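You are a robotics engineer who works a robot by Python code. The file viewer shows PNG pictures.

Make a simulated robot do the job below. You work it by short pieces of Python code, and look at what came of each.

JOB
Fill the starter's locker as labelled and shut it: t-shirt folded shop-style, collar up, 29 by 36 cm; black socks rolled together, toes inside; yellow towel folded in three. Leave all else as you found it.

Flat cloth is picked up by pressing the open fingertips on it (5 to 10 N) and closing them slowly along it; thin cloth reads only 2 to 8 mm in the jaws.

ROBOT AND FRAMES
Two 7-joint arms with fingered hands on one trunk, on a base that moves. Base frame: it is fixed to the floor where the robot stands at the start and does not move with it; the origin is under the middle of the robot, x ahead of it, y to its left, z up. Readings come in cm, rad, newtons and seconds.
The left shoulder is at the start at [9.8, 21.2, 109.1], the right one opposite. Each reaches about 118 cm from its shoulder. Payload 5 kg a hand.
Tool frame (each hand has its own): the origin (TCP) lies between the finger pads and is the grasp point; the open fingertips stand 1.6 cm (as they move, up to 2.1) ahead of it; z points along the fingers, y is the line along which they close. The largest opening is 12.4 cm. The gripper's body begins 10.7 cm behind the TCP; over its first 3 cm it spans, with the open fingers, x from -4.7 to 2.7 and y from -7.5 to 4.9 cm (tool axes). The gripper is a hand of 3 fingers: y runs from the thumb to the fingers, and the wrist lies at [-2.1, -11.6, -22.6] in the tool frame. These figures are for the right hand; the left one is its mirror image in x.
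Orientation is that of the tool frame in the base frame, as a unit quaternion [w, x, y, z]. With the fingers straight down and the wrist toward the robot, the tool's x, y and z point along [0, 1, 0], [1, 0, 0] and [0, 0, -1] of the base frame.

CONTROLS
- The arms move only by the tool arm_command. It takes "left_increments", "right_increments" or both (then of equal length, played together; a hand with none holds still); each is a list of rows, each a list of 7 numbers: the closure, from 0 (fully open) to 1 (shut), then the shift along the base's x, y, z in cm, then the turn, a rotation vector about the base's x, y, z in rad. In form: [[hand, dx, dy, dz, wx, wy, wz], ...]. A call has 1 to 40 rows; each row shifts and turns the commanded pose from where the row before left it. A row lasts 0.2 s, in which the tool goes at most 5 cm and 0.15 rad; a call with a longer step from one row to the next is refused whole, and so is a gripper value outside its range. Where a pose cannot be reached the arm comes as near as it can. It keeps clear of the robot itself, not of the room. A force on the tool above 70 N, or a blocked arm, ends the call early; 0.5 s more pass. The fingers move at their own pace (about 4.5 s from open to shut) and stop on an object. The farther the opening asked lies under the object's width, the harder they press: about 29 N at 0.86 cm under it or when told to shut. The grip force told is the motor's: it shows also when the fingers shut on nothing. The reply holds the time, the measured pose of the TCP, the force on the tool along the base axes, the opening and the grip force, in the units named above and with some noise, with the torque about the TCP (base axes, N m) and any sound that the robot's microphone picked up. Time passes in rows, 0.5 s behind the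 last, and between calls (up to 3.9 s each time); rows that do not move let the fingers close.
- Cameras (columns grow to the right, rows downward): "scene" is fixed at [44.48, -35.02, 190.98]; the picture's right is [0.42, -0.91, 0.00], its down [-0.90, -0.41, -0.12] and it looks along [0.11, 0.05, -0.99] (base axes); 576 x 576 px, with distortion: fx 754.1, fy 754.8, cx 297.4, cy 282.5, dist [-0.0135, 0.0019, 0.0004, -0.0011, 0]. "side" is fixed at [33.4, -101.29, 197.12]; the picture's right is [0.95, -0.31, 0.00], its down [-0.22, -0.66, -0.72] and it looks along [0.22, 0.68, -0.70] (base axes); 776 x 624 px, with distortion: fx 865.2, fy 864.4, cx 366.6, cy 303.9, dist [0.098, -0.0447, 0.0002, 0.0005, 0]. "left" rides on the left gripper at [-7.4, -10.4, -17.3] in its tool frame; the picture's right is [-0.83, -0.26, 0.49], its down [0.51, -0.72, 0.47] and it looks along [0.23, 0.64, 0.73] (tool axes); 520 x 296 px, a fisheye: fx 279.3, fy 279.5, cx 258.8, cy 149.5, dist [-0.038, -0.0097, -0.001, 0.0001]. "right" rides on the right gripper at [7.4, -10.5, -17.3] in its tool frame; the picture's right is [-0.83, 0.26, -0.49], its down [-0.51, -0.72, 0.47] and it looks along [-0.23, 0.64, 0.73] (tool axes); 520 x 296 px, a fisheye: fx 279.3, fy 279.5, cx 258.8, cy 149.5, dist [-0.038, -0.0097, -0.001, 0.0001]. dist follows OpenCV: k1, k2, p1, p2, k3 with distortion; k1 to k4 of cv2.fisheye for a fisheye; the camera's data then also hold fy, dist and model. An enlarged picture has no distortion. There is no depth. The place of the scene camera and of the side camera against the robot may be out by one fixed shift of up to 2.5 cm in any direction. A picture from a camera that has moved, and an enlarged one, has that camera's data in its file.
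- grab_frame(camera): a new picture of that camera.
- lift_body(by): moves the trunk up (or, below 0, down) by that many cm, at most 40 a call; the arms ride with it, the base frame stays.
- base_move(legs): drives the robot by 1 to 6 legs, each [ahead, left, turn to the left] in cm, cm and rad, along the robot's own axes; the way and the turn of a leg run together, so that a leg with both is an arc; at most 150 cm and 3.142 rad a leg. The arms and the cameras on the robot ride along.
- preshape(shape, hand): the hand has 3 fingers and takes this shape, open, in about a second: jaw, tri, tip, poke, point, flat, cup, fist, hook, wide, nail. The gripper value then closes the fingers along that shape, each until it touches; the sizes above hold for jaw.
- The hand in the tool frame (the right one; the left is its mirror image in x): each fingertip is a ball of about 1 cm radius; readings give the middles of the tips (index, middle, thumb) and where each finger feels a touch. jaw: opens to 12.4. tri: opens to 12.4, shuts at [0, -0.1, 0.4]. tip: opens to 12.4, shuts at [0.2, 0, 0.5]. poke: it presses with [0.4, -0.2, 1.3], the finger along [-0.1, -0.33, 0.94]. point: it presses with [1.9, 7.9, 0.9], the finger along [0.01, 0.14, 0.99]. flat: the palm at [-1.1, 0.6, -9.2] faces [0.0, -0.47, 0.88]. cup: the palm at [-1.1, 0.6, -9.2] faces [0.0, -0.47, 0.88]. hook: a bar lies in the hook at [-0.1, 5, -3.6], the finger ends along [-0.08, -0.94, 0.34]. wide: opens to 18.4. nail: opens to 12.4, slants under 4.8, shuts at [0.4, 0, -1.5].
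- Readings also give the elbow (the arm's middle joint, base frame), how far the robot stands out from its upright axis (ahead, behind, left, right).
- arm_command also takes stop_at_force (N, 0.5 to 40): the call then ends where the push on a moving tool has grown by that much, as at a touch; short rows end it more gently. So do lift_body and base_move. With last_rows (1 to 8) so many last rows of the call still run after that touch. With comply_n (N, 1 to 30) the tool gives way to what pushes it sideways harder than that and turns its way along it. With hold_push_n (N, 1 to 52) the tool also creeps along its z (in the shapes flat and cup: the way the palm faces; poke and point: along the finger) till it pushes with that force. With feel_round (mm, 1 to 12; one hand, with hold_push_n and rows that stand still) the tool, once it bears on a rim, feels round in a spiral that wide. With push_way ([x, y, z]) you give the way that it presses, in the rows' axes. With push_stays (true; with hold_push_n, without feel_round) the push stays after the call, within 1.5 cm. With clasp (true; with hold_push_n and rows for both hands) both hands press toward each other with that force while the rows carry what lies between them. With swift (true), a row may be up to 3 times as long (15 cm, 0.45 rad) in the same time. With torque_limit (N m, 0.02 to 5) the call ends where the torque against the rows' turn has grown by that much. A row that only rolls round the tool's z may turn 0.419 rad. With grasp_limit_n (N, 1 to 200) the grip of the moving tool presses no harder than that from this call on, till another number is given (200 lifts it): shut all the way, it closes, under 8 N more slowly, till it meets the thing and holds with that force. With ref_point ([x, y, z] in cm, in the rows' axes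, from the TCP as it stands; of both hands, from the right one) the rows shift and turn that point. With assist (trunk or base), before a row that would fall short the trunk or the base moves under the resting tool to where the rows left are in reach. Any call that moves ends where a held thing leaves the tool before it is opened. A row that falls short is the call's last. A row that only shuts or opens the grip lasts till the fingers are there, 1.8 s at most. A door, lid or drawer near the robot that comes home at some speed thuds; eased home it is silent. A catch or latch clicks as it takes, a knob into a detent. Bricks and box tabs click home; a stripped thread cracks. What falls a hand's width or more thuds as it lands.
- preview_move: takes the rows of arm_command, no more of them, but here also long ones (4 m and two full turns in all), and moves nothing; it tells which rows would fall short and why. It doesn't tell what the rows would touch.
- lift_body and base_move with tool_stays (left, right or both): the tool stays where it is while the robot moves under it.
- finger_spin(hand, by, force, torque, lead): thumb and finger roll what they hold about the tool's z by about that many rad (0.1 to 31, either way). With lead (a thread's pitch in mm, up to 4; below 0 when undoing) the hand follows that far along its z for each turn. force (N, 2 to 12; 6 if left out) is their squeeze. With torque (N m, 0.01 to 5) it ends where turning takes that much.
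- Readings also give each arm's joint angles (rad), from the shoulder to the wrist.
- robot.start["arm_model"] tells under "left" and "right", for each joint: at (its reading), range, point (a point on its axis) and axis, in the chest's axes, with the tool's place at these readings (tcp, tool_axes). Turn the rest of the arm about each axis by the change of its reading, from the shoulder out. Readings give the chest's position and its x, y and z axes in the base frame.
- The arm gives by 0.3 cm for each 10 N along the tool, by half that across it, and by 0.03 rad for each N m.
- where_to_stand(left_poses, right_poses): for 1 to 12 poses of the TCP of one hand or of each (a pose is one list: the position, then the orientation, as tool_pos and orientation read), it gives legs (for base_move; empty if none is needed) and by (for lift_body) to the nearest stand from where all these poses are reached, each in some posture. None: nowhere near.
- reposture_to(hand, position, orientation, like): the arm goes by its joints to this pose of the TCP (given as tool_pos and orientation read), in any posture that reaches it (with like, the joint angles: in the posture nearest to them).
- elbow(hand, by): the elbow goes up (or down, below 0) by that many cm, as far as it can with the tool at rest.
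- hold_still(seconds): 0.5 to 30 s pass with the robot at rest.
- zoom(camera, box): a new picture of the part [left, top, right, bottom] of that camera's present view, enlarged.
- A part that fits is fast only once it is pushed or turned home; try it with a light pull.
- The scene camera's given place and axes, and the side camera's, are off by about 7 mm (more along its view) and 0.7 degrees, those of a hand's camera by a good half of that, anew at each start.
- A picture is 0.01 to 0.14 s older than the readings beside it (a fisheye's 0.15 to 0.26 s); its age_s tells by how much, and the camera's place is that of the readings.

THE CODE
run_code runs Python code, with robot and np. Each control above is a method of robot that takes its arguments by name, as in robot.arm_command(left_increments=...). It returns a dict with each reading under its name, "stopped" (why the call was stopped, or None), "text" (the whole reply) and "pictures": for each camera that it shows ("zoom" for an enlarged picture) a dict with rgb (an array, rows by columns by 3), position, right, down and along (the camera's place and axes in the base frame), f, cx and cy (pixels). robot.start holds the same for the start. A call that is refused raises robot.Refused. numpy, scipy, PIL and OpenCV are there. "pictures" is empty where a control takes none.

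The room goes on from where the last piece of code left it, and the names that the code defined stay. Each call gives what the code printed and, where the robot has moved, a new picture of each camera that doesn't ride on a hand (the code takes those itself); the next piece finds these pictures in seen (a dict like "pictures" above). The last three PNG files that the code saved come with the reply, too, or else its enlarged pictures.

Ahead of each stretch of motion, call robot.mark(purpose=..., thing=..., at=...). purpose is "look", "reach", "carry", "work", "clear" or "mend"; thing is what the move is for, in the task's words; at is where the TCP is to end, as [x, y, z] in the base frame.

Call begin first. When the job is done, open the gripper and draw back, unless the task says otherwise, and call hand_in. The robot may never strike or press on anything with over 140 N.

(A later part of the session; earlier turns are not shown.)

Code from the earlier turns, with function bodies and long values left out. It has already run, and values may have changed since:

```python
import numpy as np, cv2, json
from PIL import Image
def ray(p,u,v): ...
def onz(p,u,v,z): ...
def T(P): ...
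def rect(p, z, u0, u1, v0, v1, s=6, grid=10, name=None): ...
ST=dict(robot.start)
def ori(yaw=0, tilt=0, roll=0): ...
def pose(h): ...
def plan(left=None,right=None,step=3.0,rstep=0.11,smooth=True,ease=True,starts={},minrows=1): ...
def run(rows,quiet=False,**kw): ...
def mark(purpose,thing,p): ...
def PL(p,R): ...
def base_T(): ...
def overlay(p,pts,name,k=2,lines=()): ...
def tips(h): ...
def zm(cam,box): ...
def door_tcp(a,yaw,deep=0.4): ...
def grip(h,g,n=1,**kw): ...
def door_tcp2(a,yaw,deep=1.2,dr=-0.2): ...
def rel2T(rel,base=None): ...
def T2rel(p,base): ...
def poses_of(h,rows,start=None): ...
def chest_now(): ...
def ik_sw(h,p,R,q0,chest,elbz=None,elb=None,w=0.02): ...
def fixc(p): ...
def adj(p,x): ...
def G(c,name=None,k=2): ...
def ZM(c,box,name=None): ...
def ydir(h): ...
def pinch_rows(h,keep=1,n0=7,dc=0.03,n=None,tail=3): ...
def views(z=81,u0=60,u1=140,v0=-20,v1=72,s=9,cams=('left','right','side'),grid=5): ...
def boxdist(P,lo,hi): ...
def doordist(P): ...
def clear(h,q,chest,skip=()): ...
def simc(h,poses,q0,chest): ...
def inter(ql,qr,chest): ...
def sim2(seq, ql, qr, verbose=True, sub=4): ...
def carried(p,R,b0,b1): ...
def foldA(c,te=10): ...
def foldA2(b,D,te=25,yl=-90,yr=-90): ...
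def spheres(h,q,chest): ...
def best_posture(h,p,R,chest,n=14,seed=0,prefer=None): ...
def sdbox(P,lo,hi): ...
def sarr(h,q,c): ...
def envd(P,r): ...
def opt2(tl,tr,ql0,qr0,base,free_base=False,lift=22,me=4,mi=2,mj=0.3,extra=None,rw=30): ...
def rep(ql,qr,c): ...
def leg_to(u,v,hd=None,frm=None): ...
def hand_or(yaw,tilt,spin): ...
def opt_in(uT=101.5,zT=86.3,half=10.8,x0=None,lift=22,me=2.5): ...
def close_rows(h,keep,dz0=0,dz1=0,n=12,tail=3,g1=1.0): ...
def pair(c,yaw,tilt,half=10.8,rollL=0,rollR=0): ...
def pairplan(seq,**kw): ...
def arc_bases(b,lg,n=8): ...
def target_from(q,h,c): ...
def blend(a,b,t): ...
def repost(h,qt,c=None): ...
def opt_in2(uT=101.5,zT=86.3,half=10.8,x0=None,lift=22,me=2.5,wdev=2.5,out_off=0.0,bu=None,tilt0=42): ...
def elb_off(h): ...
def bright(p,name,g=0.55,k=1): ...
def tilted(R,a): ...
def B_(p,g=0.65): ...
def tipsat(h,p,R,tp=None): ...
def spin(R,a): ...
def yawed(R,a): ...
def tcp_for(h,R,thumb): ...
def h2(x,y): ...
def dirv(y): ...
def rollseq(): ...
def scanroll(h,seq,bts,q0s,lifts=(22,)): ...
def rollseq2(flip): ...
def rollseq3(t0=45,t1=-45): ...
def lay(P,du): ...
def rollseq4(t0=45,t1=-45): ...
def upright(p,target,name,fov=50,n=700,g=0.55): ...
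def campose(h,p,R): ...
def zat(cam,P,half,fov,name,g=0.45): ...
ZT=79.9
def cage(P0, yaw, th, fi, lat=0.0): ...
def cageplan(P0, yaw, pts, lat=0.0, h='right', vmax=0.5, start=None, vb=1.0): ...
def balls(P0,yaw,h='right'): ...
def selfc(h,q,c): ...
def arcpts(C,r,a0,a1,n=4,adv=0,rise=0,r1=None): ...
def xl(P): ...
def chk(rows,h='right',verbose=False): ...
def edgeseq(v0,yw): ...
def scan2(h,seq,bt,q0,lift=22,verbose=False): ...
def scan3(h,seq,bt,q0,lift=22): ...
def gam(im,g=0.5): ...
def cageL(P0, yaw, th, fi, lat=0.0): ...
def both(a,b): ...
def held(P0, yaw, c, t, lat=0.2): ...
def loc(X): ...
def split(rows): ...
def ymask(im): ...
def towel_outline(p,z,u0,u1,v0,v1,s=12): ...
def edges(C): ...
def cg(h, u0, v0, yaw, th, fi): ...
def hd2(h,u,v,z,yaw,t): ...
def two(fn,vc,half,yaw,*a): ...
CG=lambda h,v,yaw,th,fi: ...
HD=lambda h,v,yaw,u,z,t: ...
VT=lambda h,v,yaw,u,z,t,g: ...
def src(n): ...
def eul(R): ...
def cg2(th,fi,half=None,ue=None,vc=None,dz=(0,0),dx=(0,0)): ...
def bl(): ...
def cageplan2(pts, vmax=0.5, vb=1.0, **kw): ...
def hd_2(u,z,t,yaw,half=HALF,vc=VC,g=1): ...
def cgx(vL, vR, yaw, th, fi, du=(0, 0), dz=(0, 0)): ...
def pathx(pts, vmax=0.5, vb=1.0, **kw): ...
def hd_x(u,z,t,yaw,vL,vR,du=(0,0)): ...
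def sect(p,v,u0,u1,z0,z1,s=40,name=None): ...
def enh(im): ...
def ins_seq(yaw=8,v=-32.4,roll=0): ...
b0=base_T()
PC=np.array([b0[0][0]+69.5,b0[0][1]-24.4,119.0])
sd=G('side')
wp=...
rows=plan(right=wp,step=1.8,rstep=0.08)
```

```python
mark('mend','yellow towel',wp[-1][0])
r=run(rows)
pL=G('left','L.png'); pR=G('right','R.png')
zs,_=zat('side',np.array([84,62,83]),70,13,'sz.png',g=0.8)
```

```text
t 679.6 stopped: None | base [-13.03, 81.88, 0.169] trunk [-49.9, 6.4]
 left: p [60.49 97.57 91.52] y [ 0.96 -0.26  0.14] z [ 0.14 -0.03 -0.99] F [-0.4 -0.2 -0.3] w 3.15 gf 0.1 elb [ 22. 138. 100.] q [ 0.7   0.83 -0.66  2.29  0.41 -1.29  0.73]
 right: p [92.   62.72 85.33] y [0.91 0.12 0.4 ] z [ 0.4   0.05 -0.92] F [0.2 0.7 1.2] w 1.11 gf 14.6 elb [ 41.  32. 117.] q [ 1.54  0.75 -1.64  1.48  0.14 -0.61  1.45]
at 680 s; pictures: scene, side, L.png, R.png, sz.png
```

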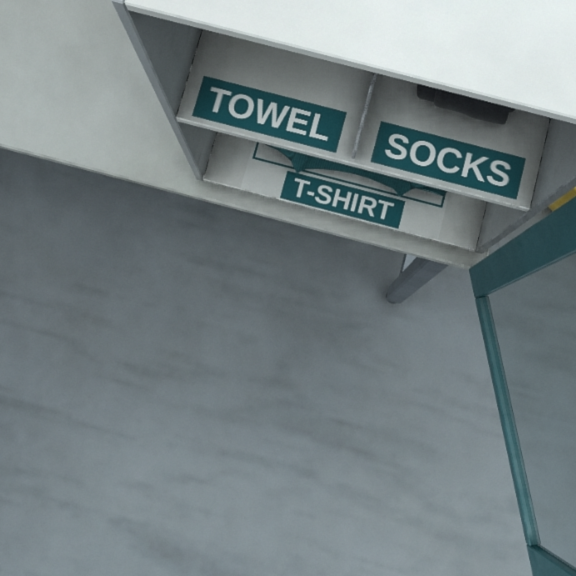

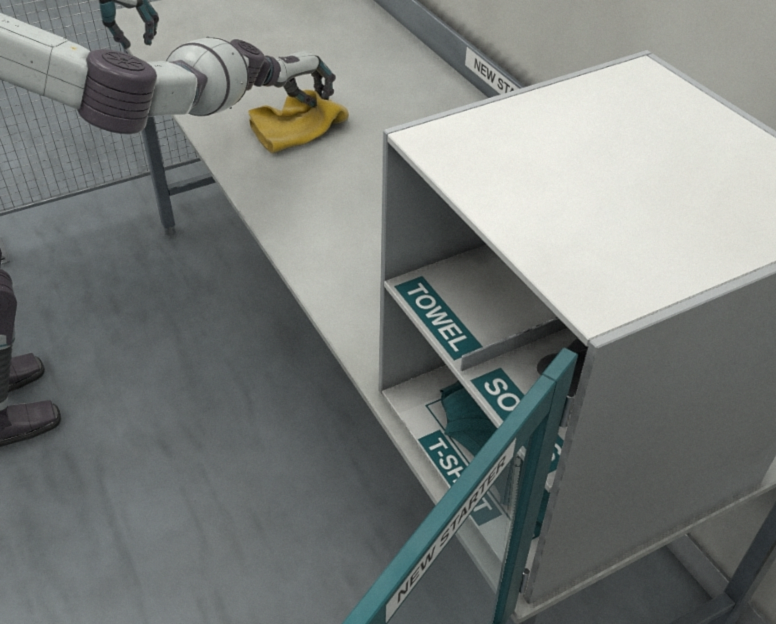

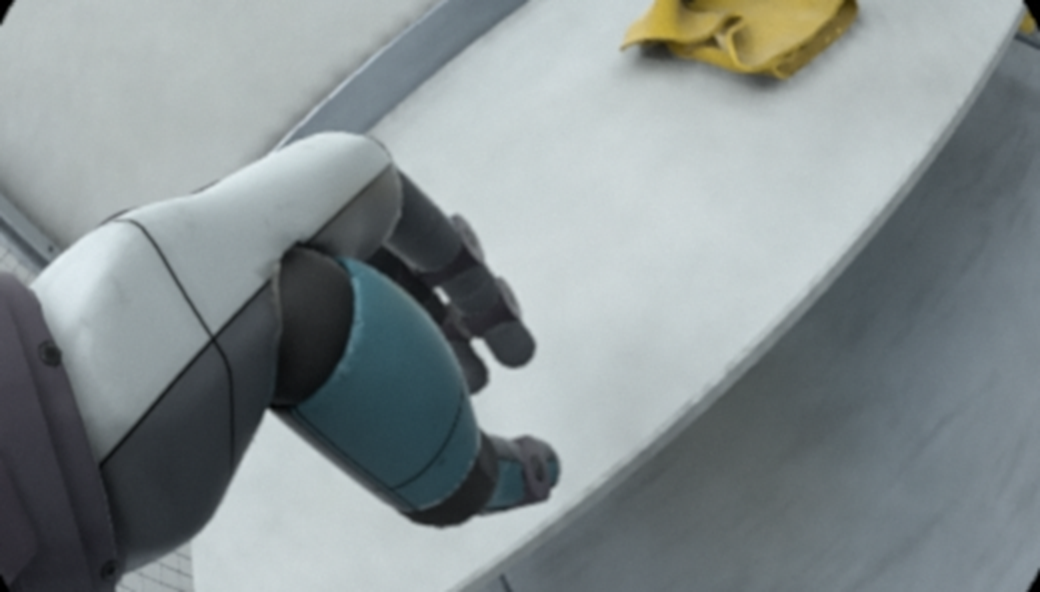

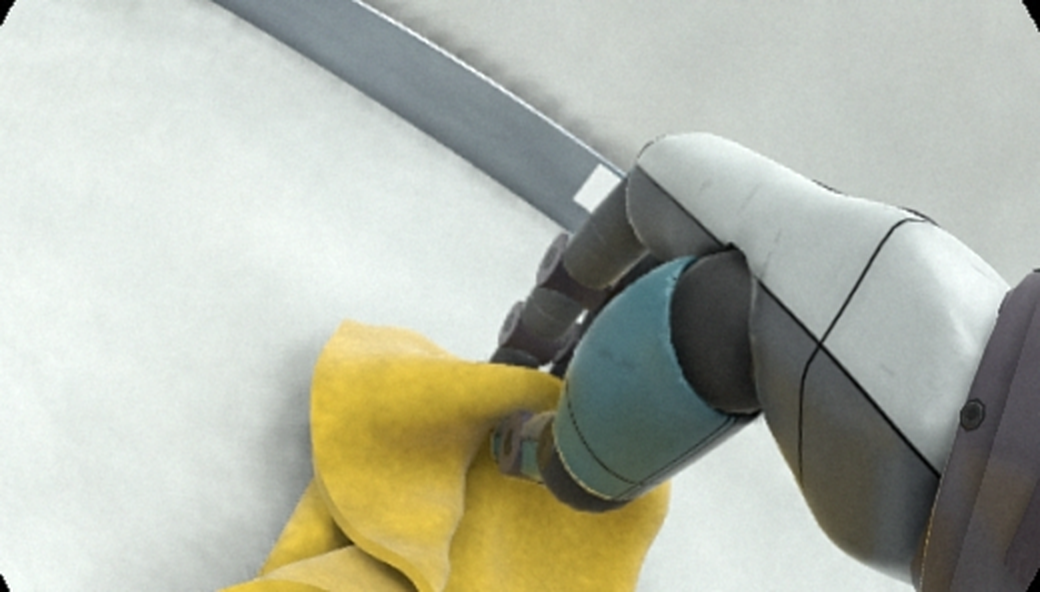

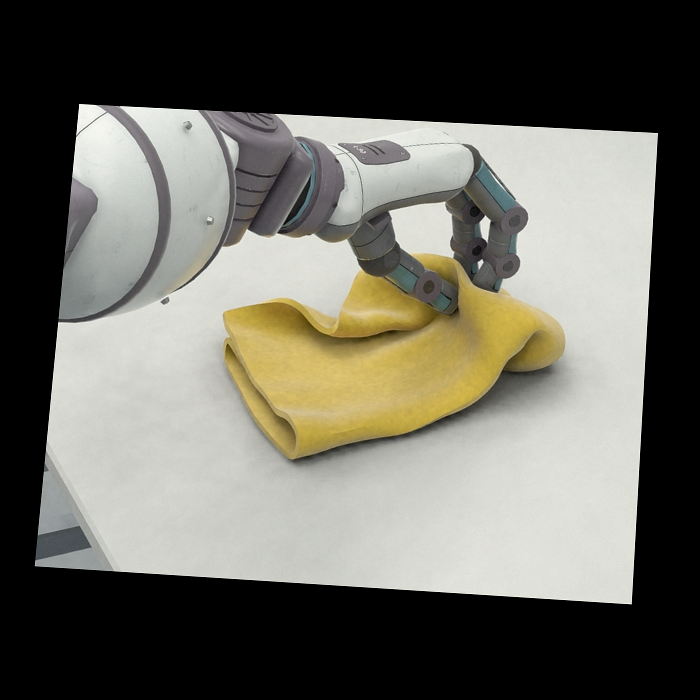

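```python
zs=ZM('side',[235,65,365,170],'sz.png')
zl=ZM('left',[300,0,440,80],'zl.png')
rect(zs,81.5,66,102,46,80,s=22,grid=5,name='r.png');
```

```text
at 680 s; pictures: sz.png, zl.png, r.png
```

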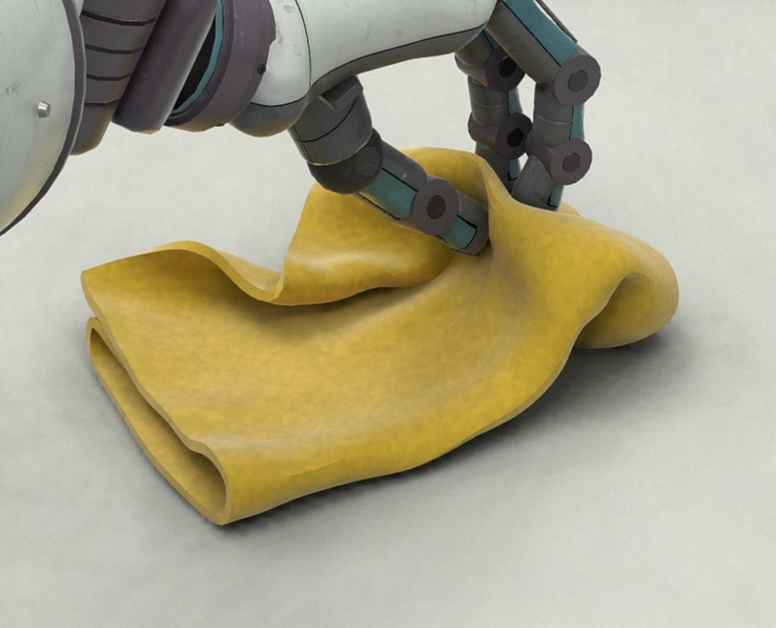

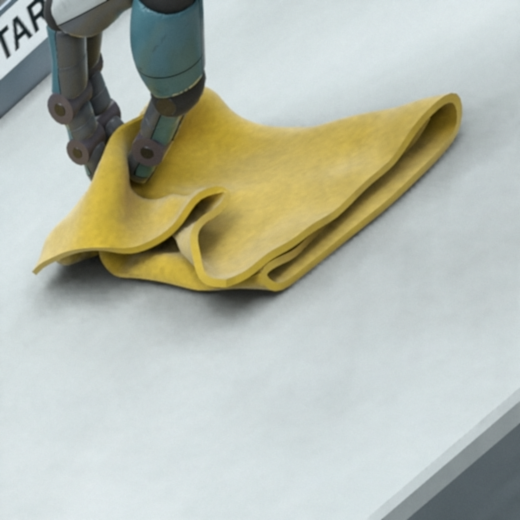

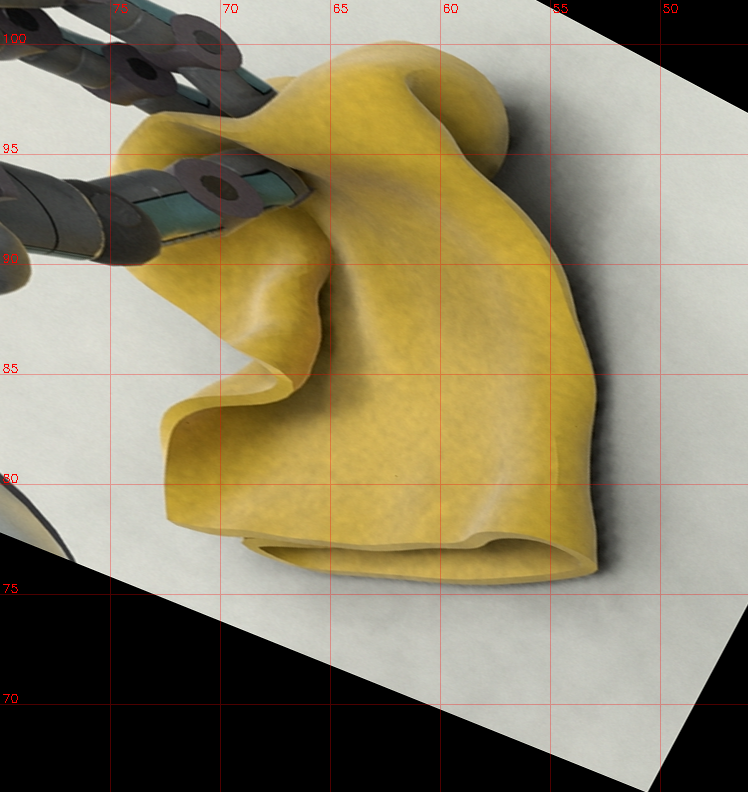

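```python
wp=[(np.array([92.3,62.7,88.0]),ori(8,36),None),(np.array([92.0,62.7,87.3]),ori(8,46),None),(np.array([90.3,62.5,84.6]),ori(8,42),None)]
rows=plan(right=wp,step=1.0,rstep=0.08)
chk(rows)
mark('mend','yellow towel',wp[-1][0])
r=run(rows); bl()
pR=G('right','R.png')
zs=ZM('side',[235,65,365,170],'sz.png')
zl=ZM('left',[300,0,440,80],'zl.png')
```

```text
10 rows {'err': 0, 'inter': 27.2, 'env': 4.1, 'margin': 0.22, 'selfc': 7.9}
t 682.4 stopped: None | base [-13.03, 81.89, 0.169] trunk [-49.9, 6.4]
 left: p [60.46 97.57 91.52] y [ 0.96 -0.26  0.14] z [ 0.13 -0.04 -0.99] F [-0.4 -0.2 -0.3] w 3.15 gf 0.0 elb [ 22. 138. 100.] q [ 0.71  0.83 -0.66  2.29  0.41 -1.29  0.73]
 right: p [90.29 62.49 84.55] y [0.73 0.11 0.67] z [ 0.67  0.1  -0.74] F [0.7 0.7 2.6] w 1.12 gf 13.5 elb [ 35.  31. 108.] q [ 1.21  0.78 -1.34  1.52 -0.6  -0.6   1.83]
  left idx [ 1.37 96.02 11.43] mid [ 2.04 98.47 11.43] th [-3.36 98.29 10.87]
  right idx [30.21 63.59  5.32] mid [30.71 61.13  5.39] th [28.34 61.96  3.77]
at 682 s; pictures: scene, side, R.png, sz.png, zl.png
```

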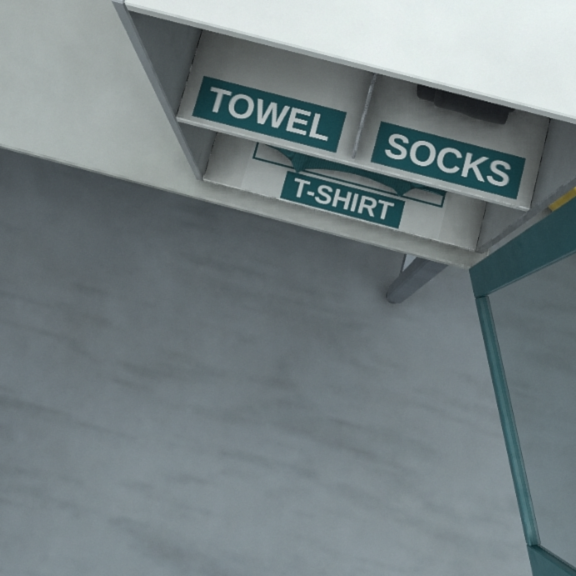

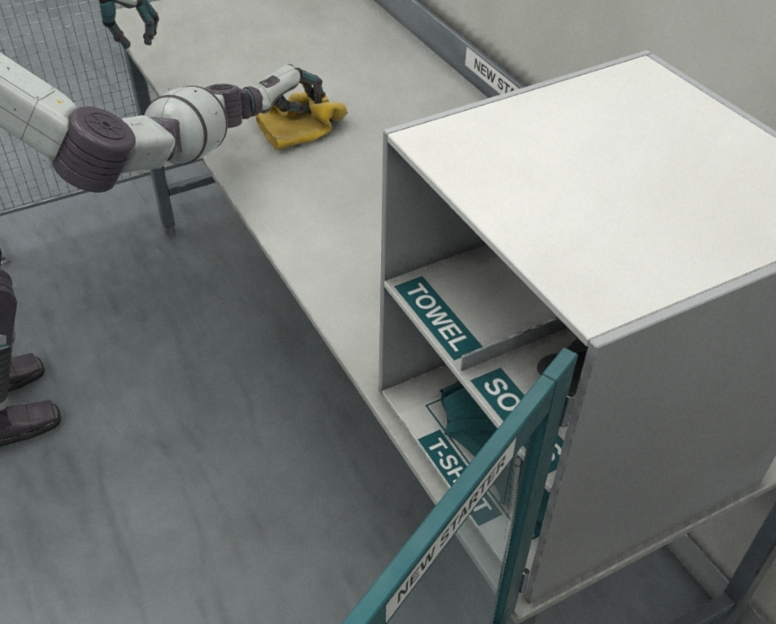

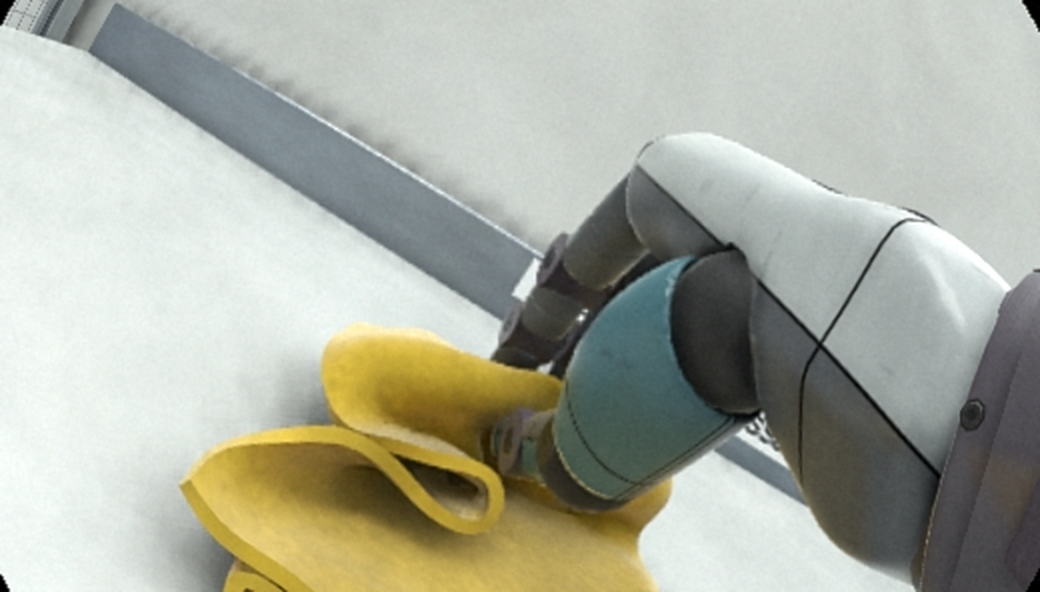

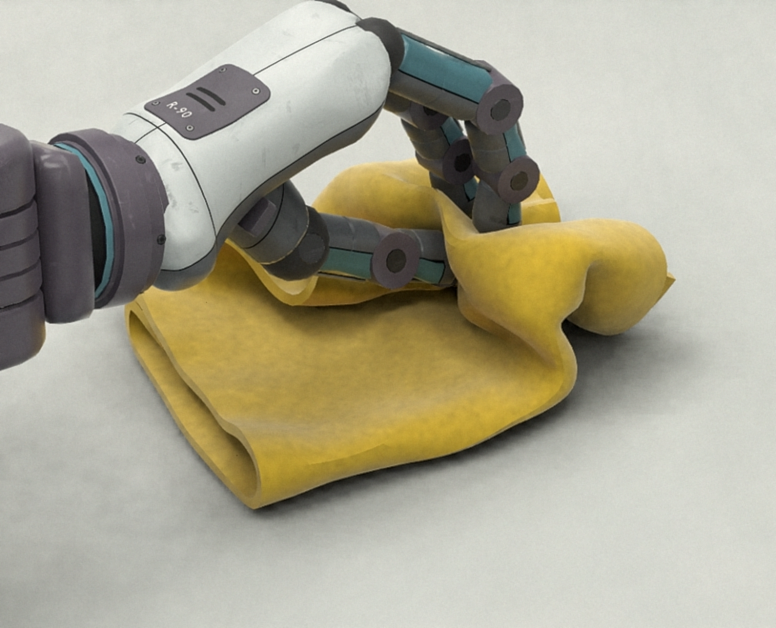

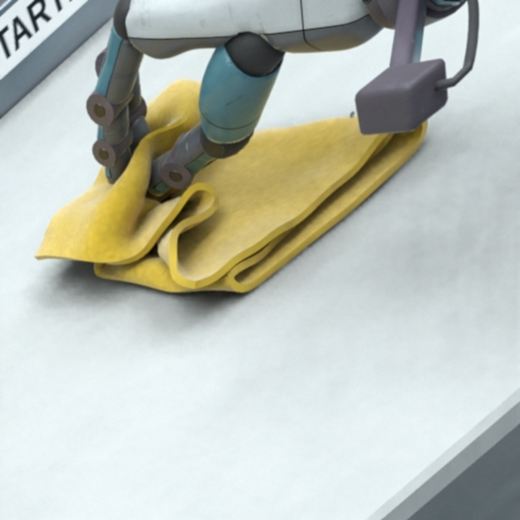

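```python
for nm,(x,y),zz in(('fold1 trailing',(240,292),80.2),('fold1 mid',(170,290),80.5),('fold1 far',(96,275),80.5),('fold1 far top',(96,264),82),('flap lead corner',(38,257),82.5),('flap trail corner',(180,285),83),('fold2 trailing',(427,135),81)):
    print(nm,T(onz(zl,x,y,zz)).round(1))
for nm,(x,y),zz in(('fold2 trailing',(255,505),80.2),('fold1 trailing',(128,325),81),('fold2 knee',(570,395),81),('lobe bottom',(612,335),80.5),('inner corner',(673,280),81.5),('flap lead corner',(556,205),83)):
    print(nm,(T(onz(zs,x,y,zz))-[0.7,1.2,0]).round(1))
z3=ZM('left',[300,25,370,65],'zl.png')
Image.fromarray(gam(z3['rgb'],0.6)).save('zl.png')
z4=ZM('side',[305,85,360,135]); Image.fromarray(gam(z4['rgb'],0.6)).save('sz.png')
```

```text
fold1 trailing [78.2 67.2 80.2]
fold1 mid [82.8 68.4 80.5]
fold1 far [90.4 68.5 80.5]
fold1 far top [89. 69. 82.]
flap lead corner [94.7 69.9 82.5]
flap trail corner [79.  70.3 83. ]
fold2 trailing [76.7 54.5 81. ]
fold2 trailing [77.8 54.1 80.2]
fold1 trailing [78.1 67.3 81. ]
fold2 knee [91.8 54.1 81. ]
lobe bottom [95.6 58.  80.5]
inner corner [99.  59.1 81.5]
flap lead corner [96.2 64.3 83. ]
at 682 s; pictures: zl.png, sz.png
```

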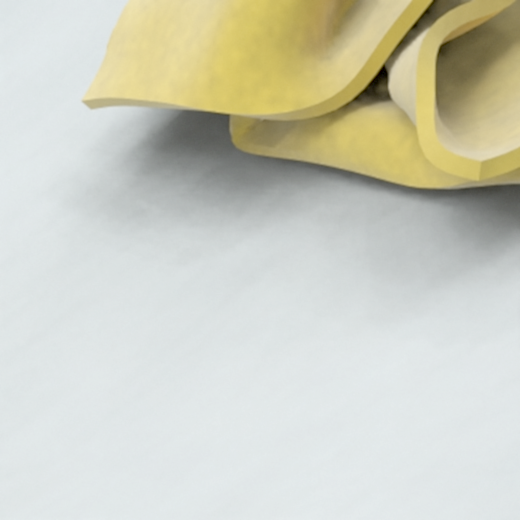

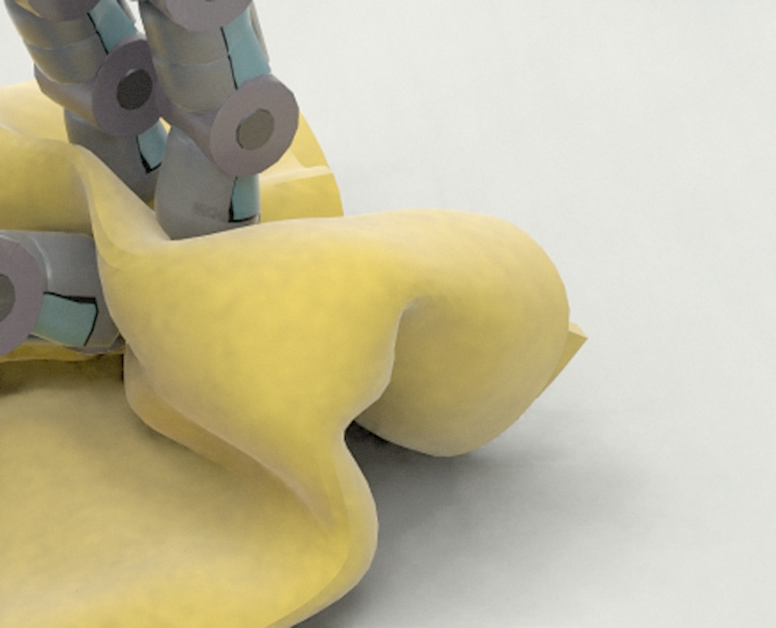

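```python
P0=np.array([90.0,62.3,ZT]); 
print(balls(P0,8))
rows=cageplan(P0,8,[((-0.2,3.85),(1.4,5.3)),((-2.5,3.15),(3.0,5.0)),((-6.0,2.7),(5.2,4.3))],lat=0.2,vmax=0.5)
rows['right_increments']=[[0.88,0,0,0,0,0,0]]+[[min(x[0],0.88)]+x[1:] for x in rows['right_increments']]
chk(rows)
mark('mend','yellow towel',cage(P0,8,(-6.0,2.7),(5.2,4.3),0.2)[0])
r=run(rows,stop_at_force=9); bl()
pR=G('right','R.png')
zs=ZM('side',[225,65,365,175],'sz.png')
zl=ZM('left',[300,0,440,80],'zl.png')
```

```text
[[ 1.67 -1.07  5.32]
 [ 1.83  1.43  5.39]
 [-0.41  0.29  3.77]]
21 rows {'err': 0, 'inter': 27.3, 'env': 4.1, 'margin': 0.22, 'selfc': 7.9}
t 687.1 stopped: None | base [-13.03, 81.89, 0.169] trunk [-49.9, 6.4]
 left: p [60.48 97.57 91.53] y [ 0.96 -0.26  0.14] z [ 0.13 -0.04 -0.99] F [-0.4 -0.1 -0.3] w 3.15 gf 0.1 elb [ 21. 138. 100.] q [ 0.7   0.83 -0.66  2.29  0.41 -1.29  0.73]
 right: p [89.53 62.3  83.76] y [0.98 0.14 0.14] z [ 0.13  0.02 -0.99] F [1.1 0.5 0.7] w 9.3 gf 0.2 elb [ 44.  33. 122.] q [ 1.7   0.71 -1.82  1.43  0.69 -0.64  1.12]
  left idx [ 1.39 96.02 11.44] mid [ 2.06 98.47 11.44] th [-3.34 98.28 10.88]
  right idx [33.52 63.88  4.14] mid [33.91 61.49  4.11] th [22.88 61.58  2.65]
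at 687 s; pictures: scene, side, R.png, sz.png, zl.png
```

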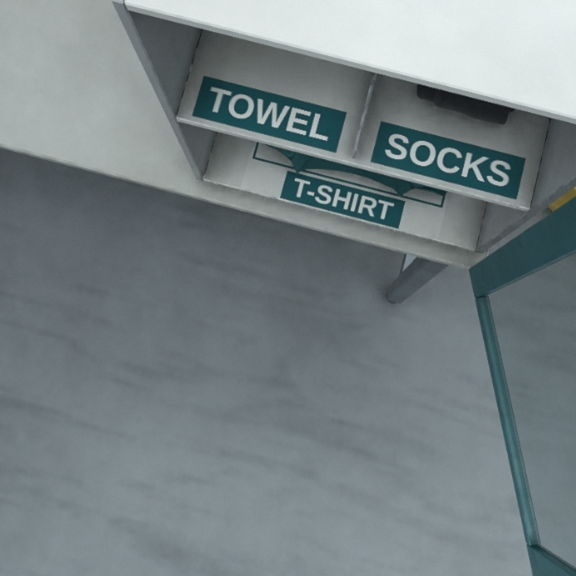

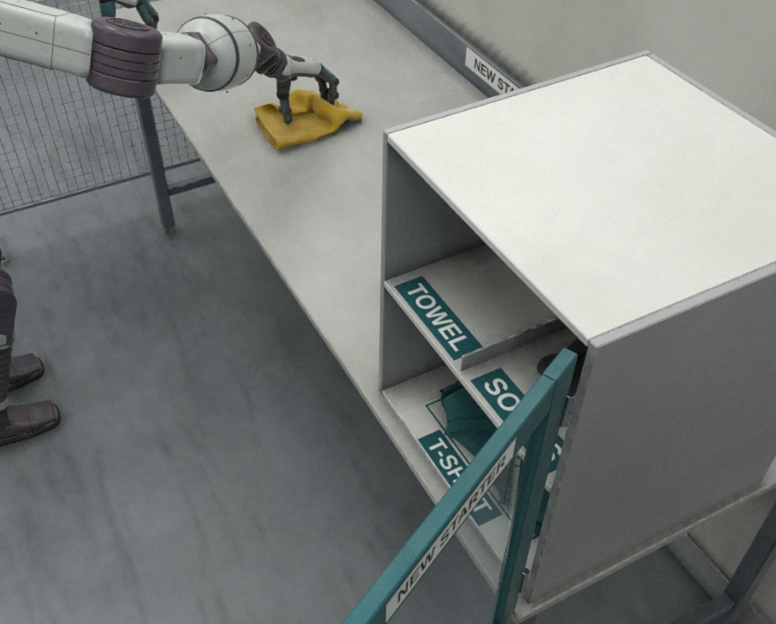

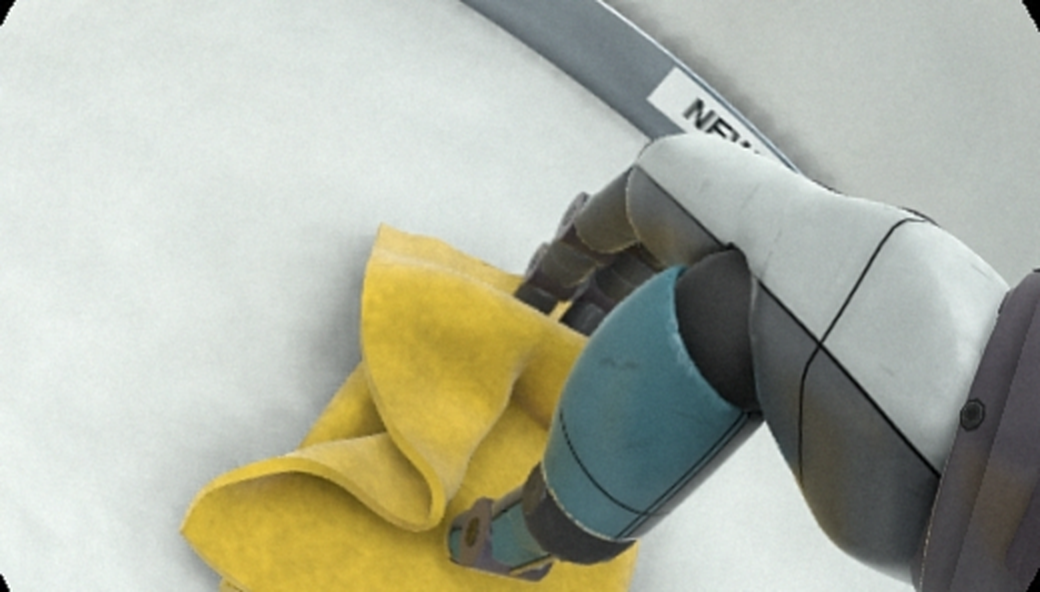

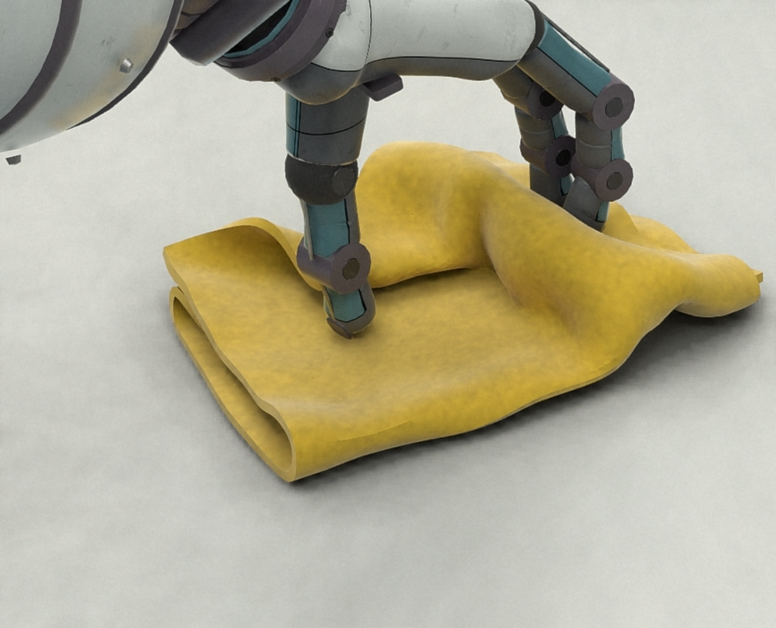

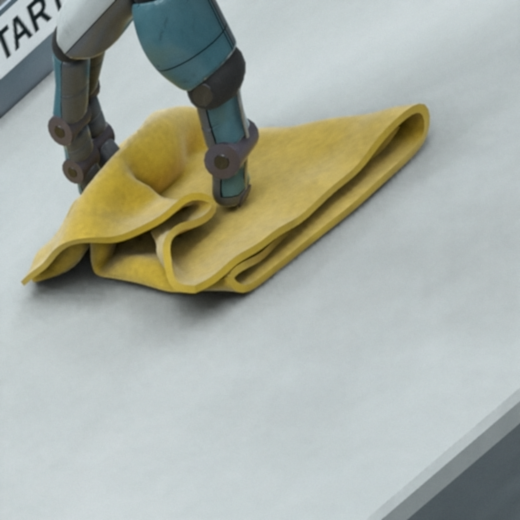

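```python
rows=cageplan(P0,8,[((-6.0,2.7),(5.2,4.3)),((-6.0,2.35),(5.8,2.7)),((-8.3,2.3),(6.0,2.45))],lat=0.2,vmax=0.45,vb=0.5)
chk(rows)
r=run(rows,stop_at_force=14); bl()
pR=G('right','R.png')
zs=ZM('side',[225,65,375,180],'sz.png')
zl=ZM('left',[295,0,445,85],'zl.png')
```

```text
10 rows {'err': 0, 'inter': 27.9, 'env': 4.1, 'margin': 0.22, 'selfc': 7.9}
t 689.7 stopped: None | base [-13.03, 81.89, 0.169] trunk [-49.9, 6.4]
 left: p [60.47 97.58 91.53] y [ 0.96 -0.26  0.14] z [ 0.13 -0.04 -0.99] F [-0.4 -0.  -0.3] w 3.15 gf 0.0 elb [ 21. 138. 100.] q [ 0.7   0.83 -0.66  2.29  0.41 -1.29  0.73]
 right: p [88.88 62.11 82.79] y [0.99 0.14 0.01] z [ 0.01  0.   -1.  ] F [1.  0.5 1. ] w 11.65 gf 0.1 elb [ 45.  34. 123.] q [ 1.74  0.67 -1.86  1.37  0.94 -0.66  0.95]
  left idx [ 1.38 96.03 11.44] mid [ 2.05 98.48 11.44] th [-3.35 98.29 10.88]
  right idx [34.3  64.    2.57] mid [34.8  61.49  2.46] th [20.39 61.05  2.64]
at 691 s; pictures: scene, side, R.png, sz.png, zl.png
```

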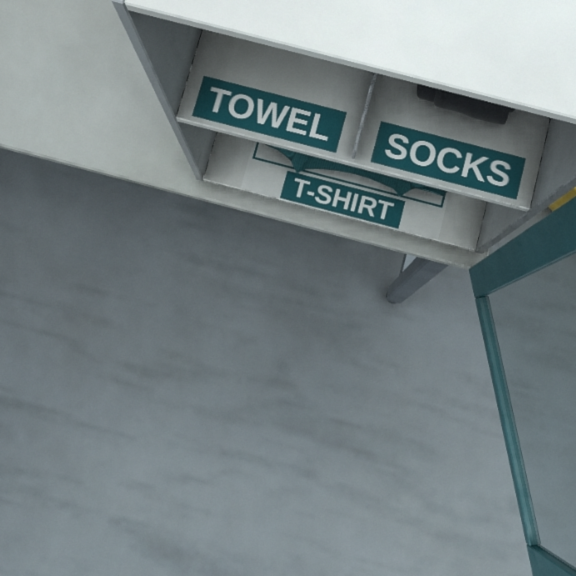

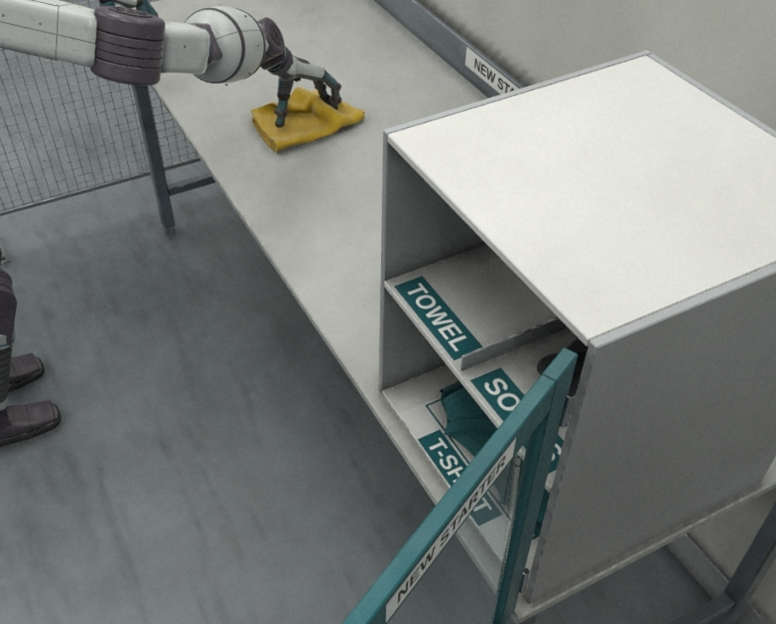

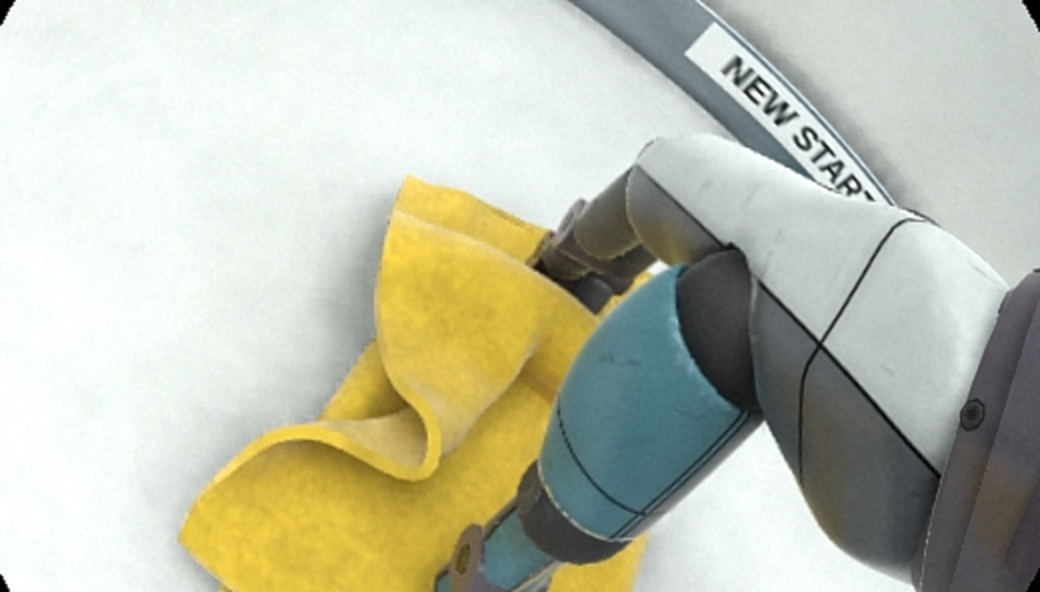

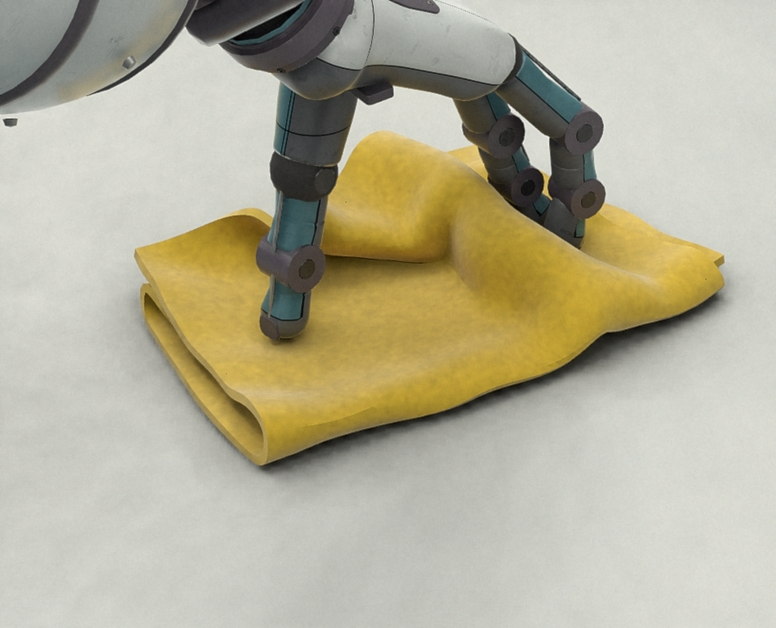

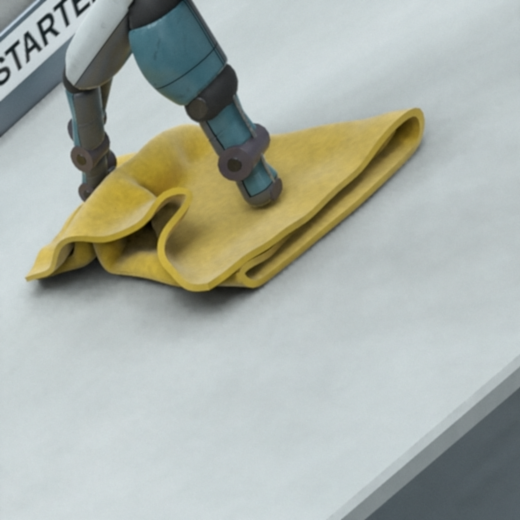

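```python
for nm,(x,y),zz in(('fold1 trailing',(250,287),80.2),('flap trail corner',(200,290),82),('fold2 trailing',(423,125),81.5)):
    print(nm,T(onz(zl,x,y,zz)).round(1))
for nm,(x,y),zz in(('fold2 trailing',(262,463),80.2),('fold1 trailing',(142,300),81),('lead right',(722,285),81)):
    print(nm,(T(onz(zs,x,y,zz))-[0.7,1.2,0]).round(1))
P1=np.array([81.5,61.8,ZT])
wp=[(np.array([88.6,62.1,87.5]),ori(8,6),0.06),(np.array([84.0,61.9,88.6]),ori(6,0),0.25),cage(P1,4,(-7.3,4.6),(0,3.6),0.0)]
rows=plan(right=wp,step=1.6,rstep=0.08,minrows=13)
chk(rows)
mark('mend','yellow towel',wp[-1][0])
r=run(rows); bl()
pR=G('right','R.png')
zs=ZM('side',[225,65,375,180],'sz.png')
zl=ZM('left',[295,0,445,85],'zl.png')
```

```text
fold1 trailing [77.3 66.9 80.2]
flap trail corner [78.2 69.7 82. ]
fold2 trailing [76.4 53.8 81.5]
fold2 trailing [77.1 53.6 80.2]
fold1 trailing [77.1 67.6 81. ]
lead right [101.9  55.8  81. ]
13 rows {'err': 0, 'inter': 24.9, 'env': 4.1, 'margin': 0.22, 'selfc': 7.9}
t 694.4 stopped: None | base [-13.03, 81.89, 0.169] trunk [-49.9, 6.4]
 left: p [60.47 97.57 91.53] y [ 0.96 -0.26  0.14] z [ 0.13 -0.04 -0.99] F [-0.3 -0.  -0.4] w 3.15 gf 0.1 elb [ 22. 138. 100.] q [ 0.7   0.83 -0.66  2.29  0.41 -1.29  0.73]
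 right: p [77.86 61.76 84.42] y [ 0.99  0.07 -0.13] z [-0.13 -0.01 -0.99] F [0.8 0.2 0. ] w 5.59 gf 2.6 elb [ 41.  30. 126.] q [ 1.79  0.8  -1.89  1.67  0.94 -0.88  1.09]
  left idx [ 1.38 96.02 11.44] mid [ 2.05 98.47 11.44] th [-3.35 98.28 10.88]
  right idx [20.04 62.81  3.52] mid [20.42 60.48  3.53] th [12.74 61.5   4.64]
at 694 s; pictures: scene, side, R.png, sz.png, zl.png
```

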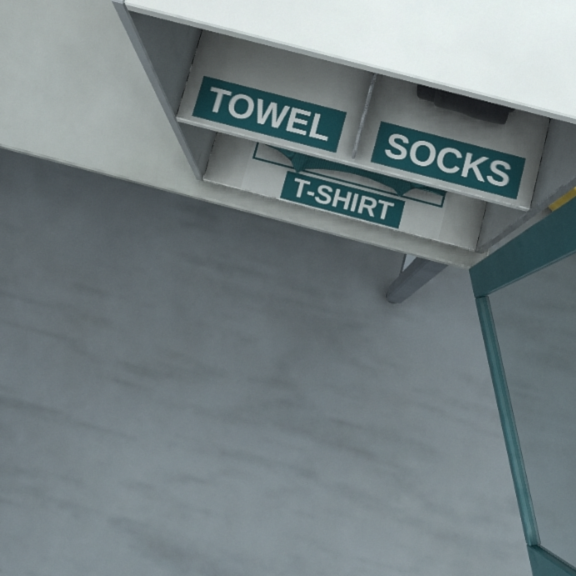

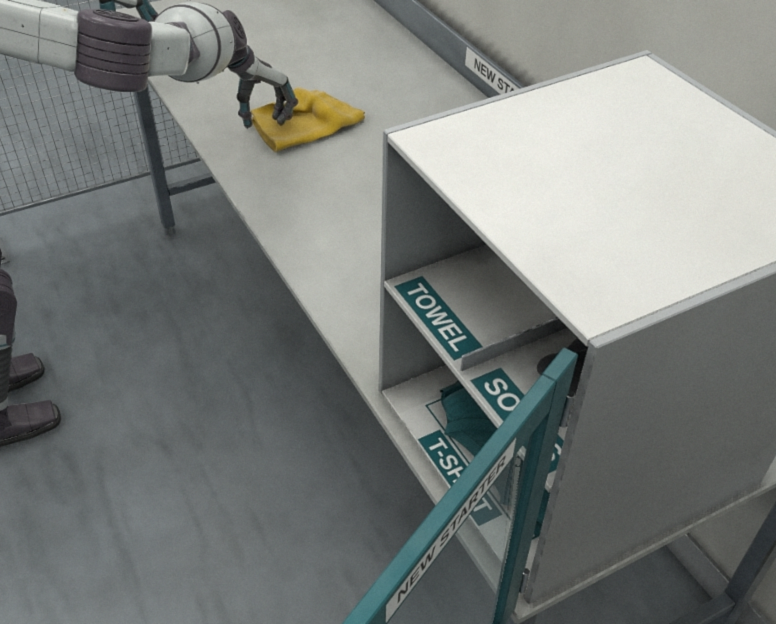

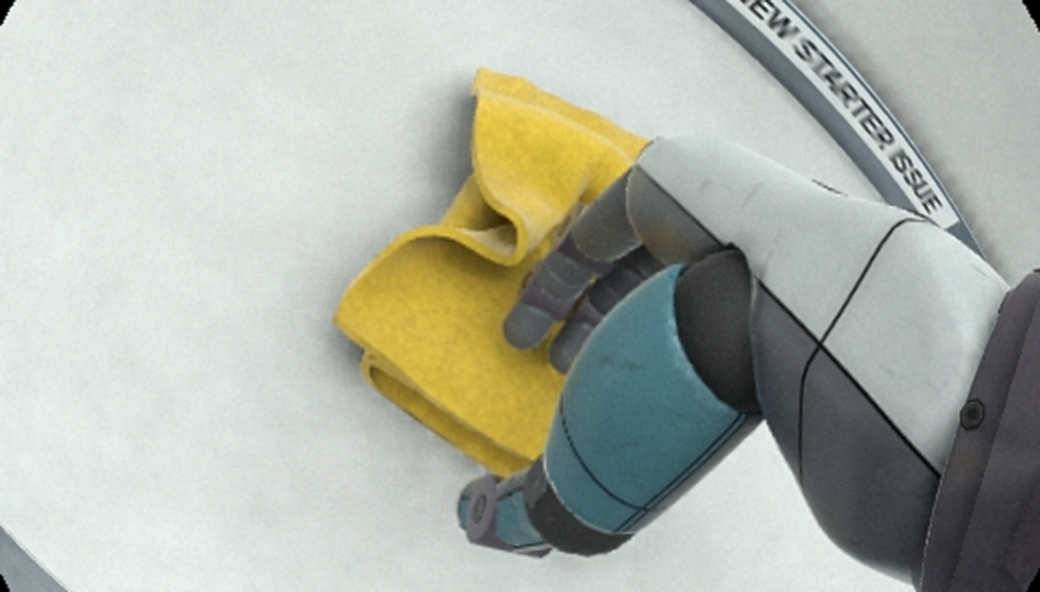

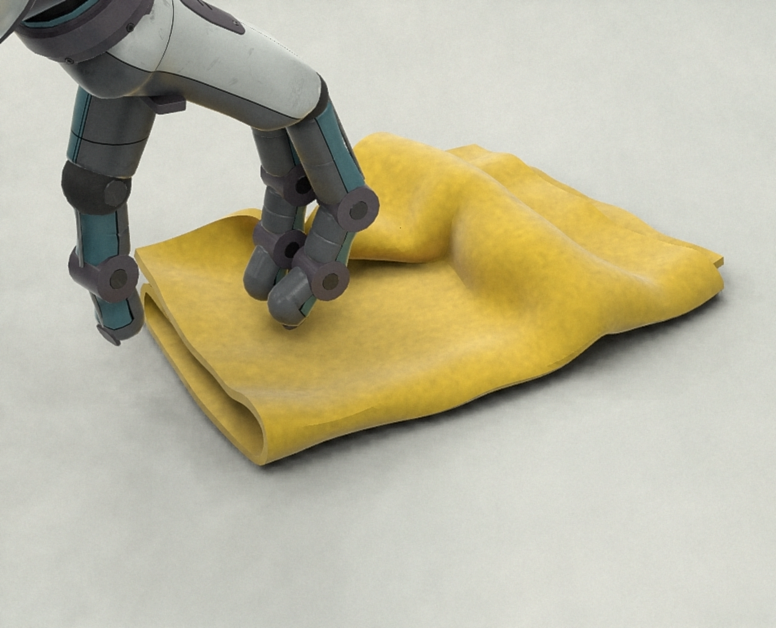

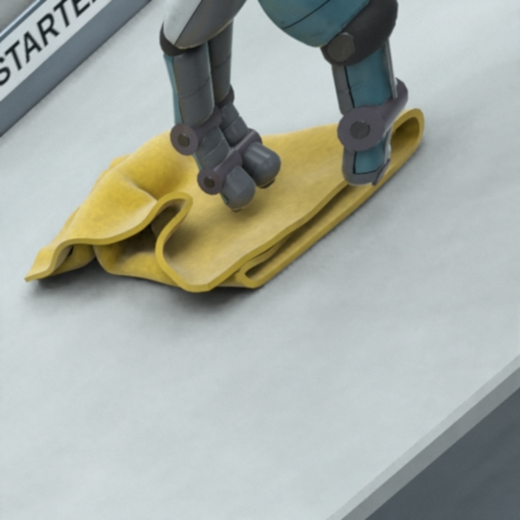

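```python
p,R=pose('right')
rows=plan(right=[(p+[0,0,-1.7],None,None)],step=0.3,ease=False)
r=run(rows,stop_at_force=3,quiet=True); print(r['stopped'],T(ST['right_force'])); bl()
p,R=pose('right')
rows=plan(right=[(p+[0,0,-0.15],None,None),(p+[-12.2,0,-0.15],None,None)],step=1.3,smooth=False)
r=run(rows,stop_at_force=14); bl()
pR=G('right','R.png')
zs=ZM('side',[175,75,335,195],'sz.png')
zl=ZM('left',[330,0,480,110],'zl.png')
```

```text
stopped in row 6 (right hand): the force on the tool changed by as much as was asked; the commanded pose now lies on the row's line, as far along as the tool got [ 0.79 -0.14  2.7 ]
  left idx [ 1.36 96.01 11.43] mid [ 2.04 98.46 11.43] th [-3.36 98.28 10.87]
  right idx [19.96 62.9   2.23] mid [20.27 60.55  2.2 ] th [12.8  61.5   3.25]
t 701.8 stopped: None | base [-13.03, 81.89, 0.169] trunk [-49.9, 6.5]
 left: p [60.45 97.58 91.54] y [ 0.96 -0.26  0.14] z [ 0.13 -0.04 -0.99] F [-0.3 -0.  -0.5] w 3.15 gf 0.1 elb [ 21. 138. 100.] q [ 0.7   0.83 -0.66  2.29  0.41 -1.29  0.73]
 right: p [65.71 61.73 83.04] y [ 0.99  0.07 -0.13] z [-0.13 -0.01 -0.99] F [2.3 0.5 3.1] w 5.12 gf 0.1 elb [ 36.  24. 124.] q [ 1.72  0.95 -1.89  1.98  0.72 -0.98  1.29]
  left idx [ 1.36 96.04 11.45] mid [ 2.03 98.49 11.45] th [-3.37 98.3  10.89]
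  right idx [ 7.85 62.87  2.06] mid [ 8.02 60.36  2.26] th [ 0.59 61.46  3.24]
at 702 s; pictures: scene, side, R.png, sz.png, zl.png
```

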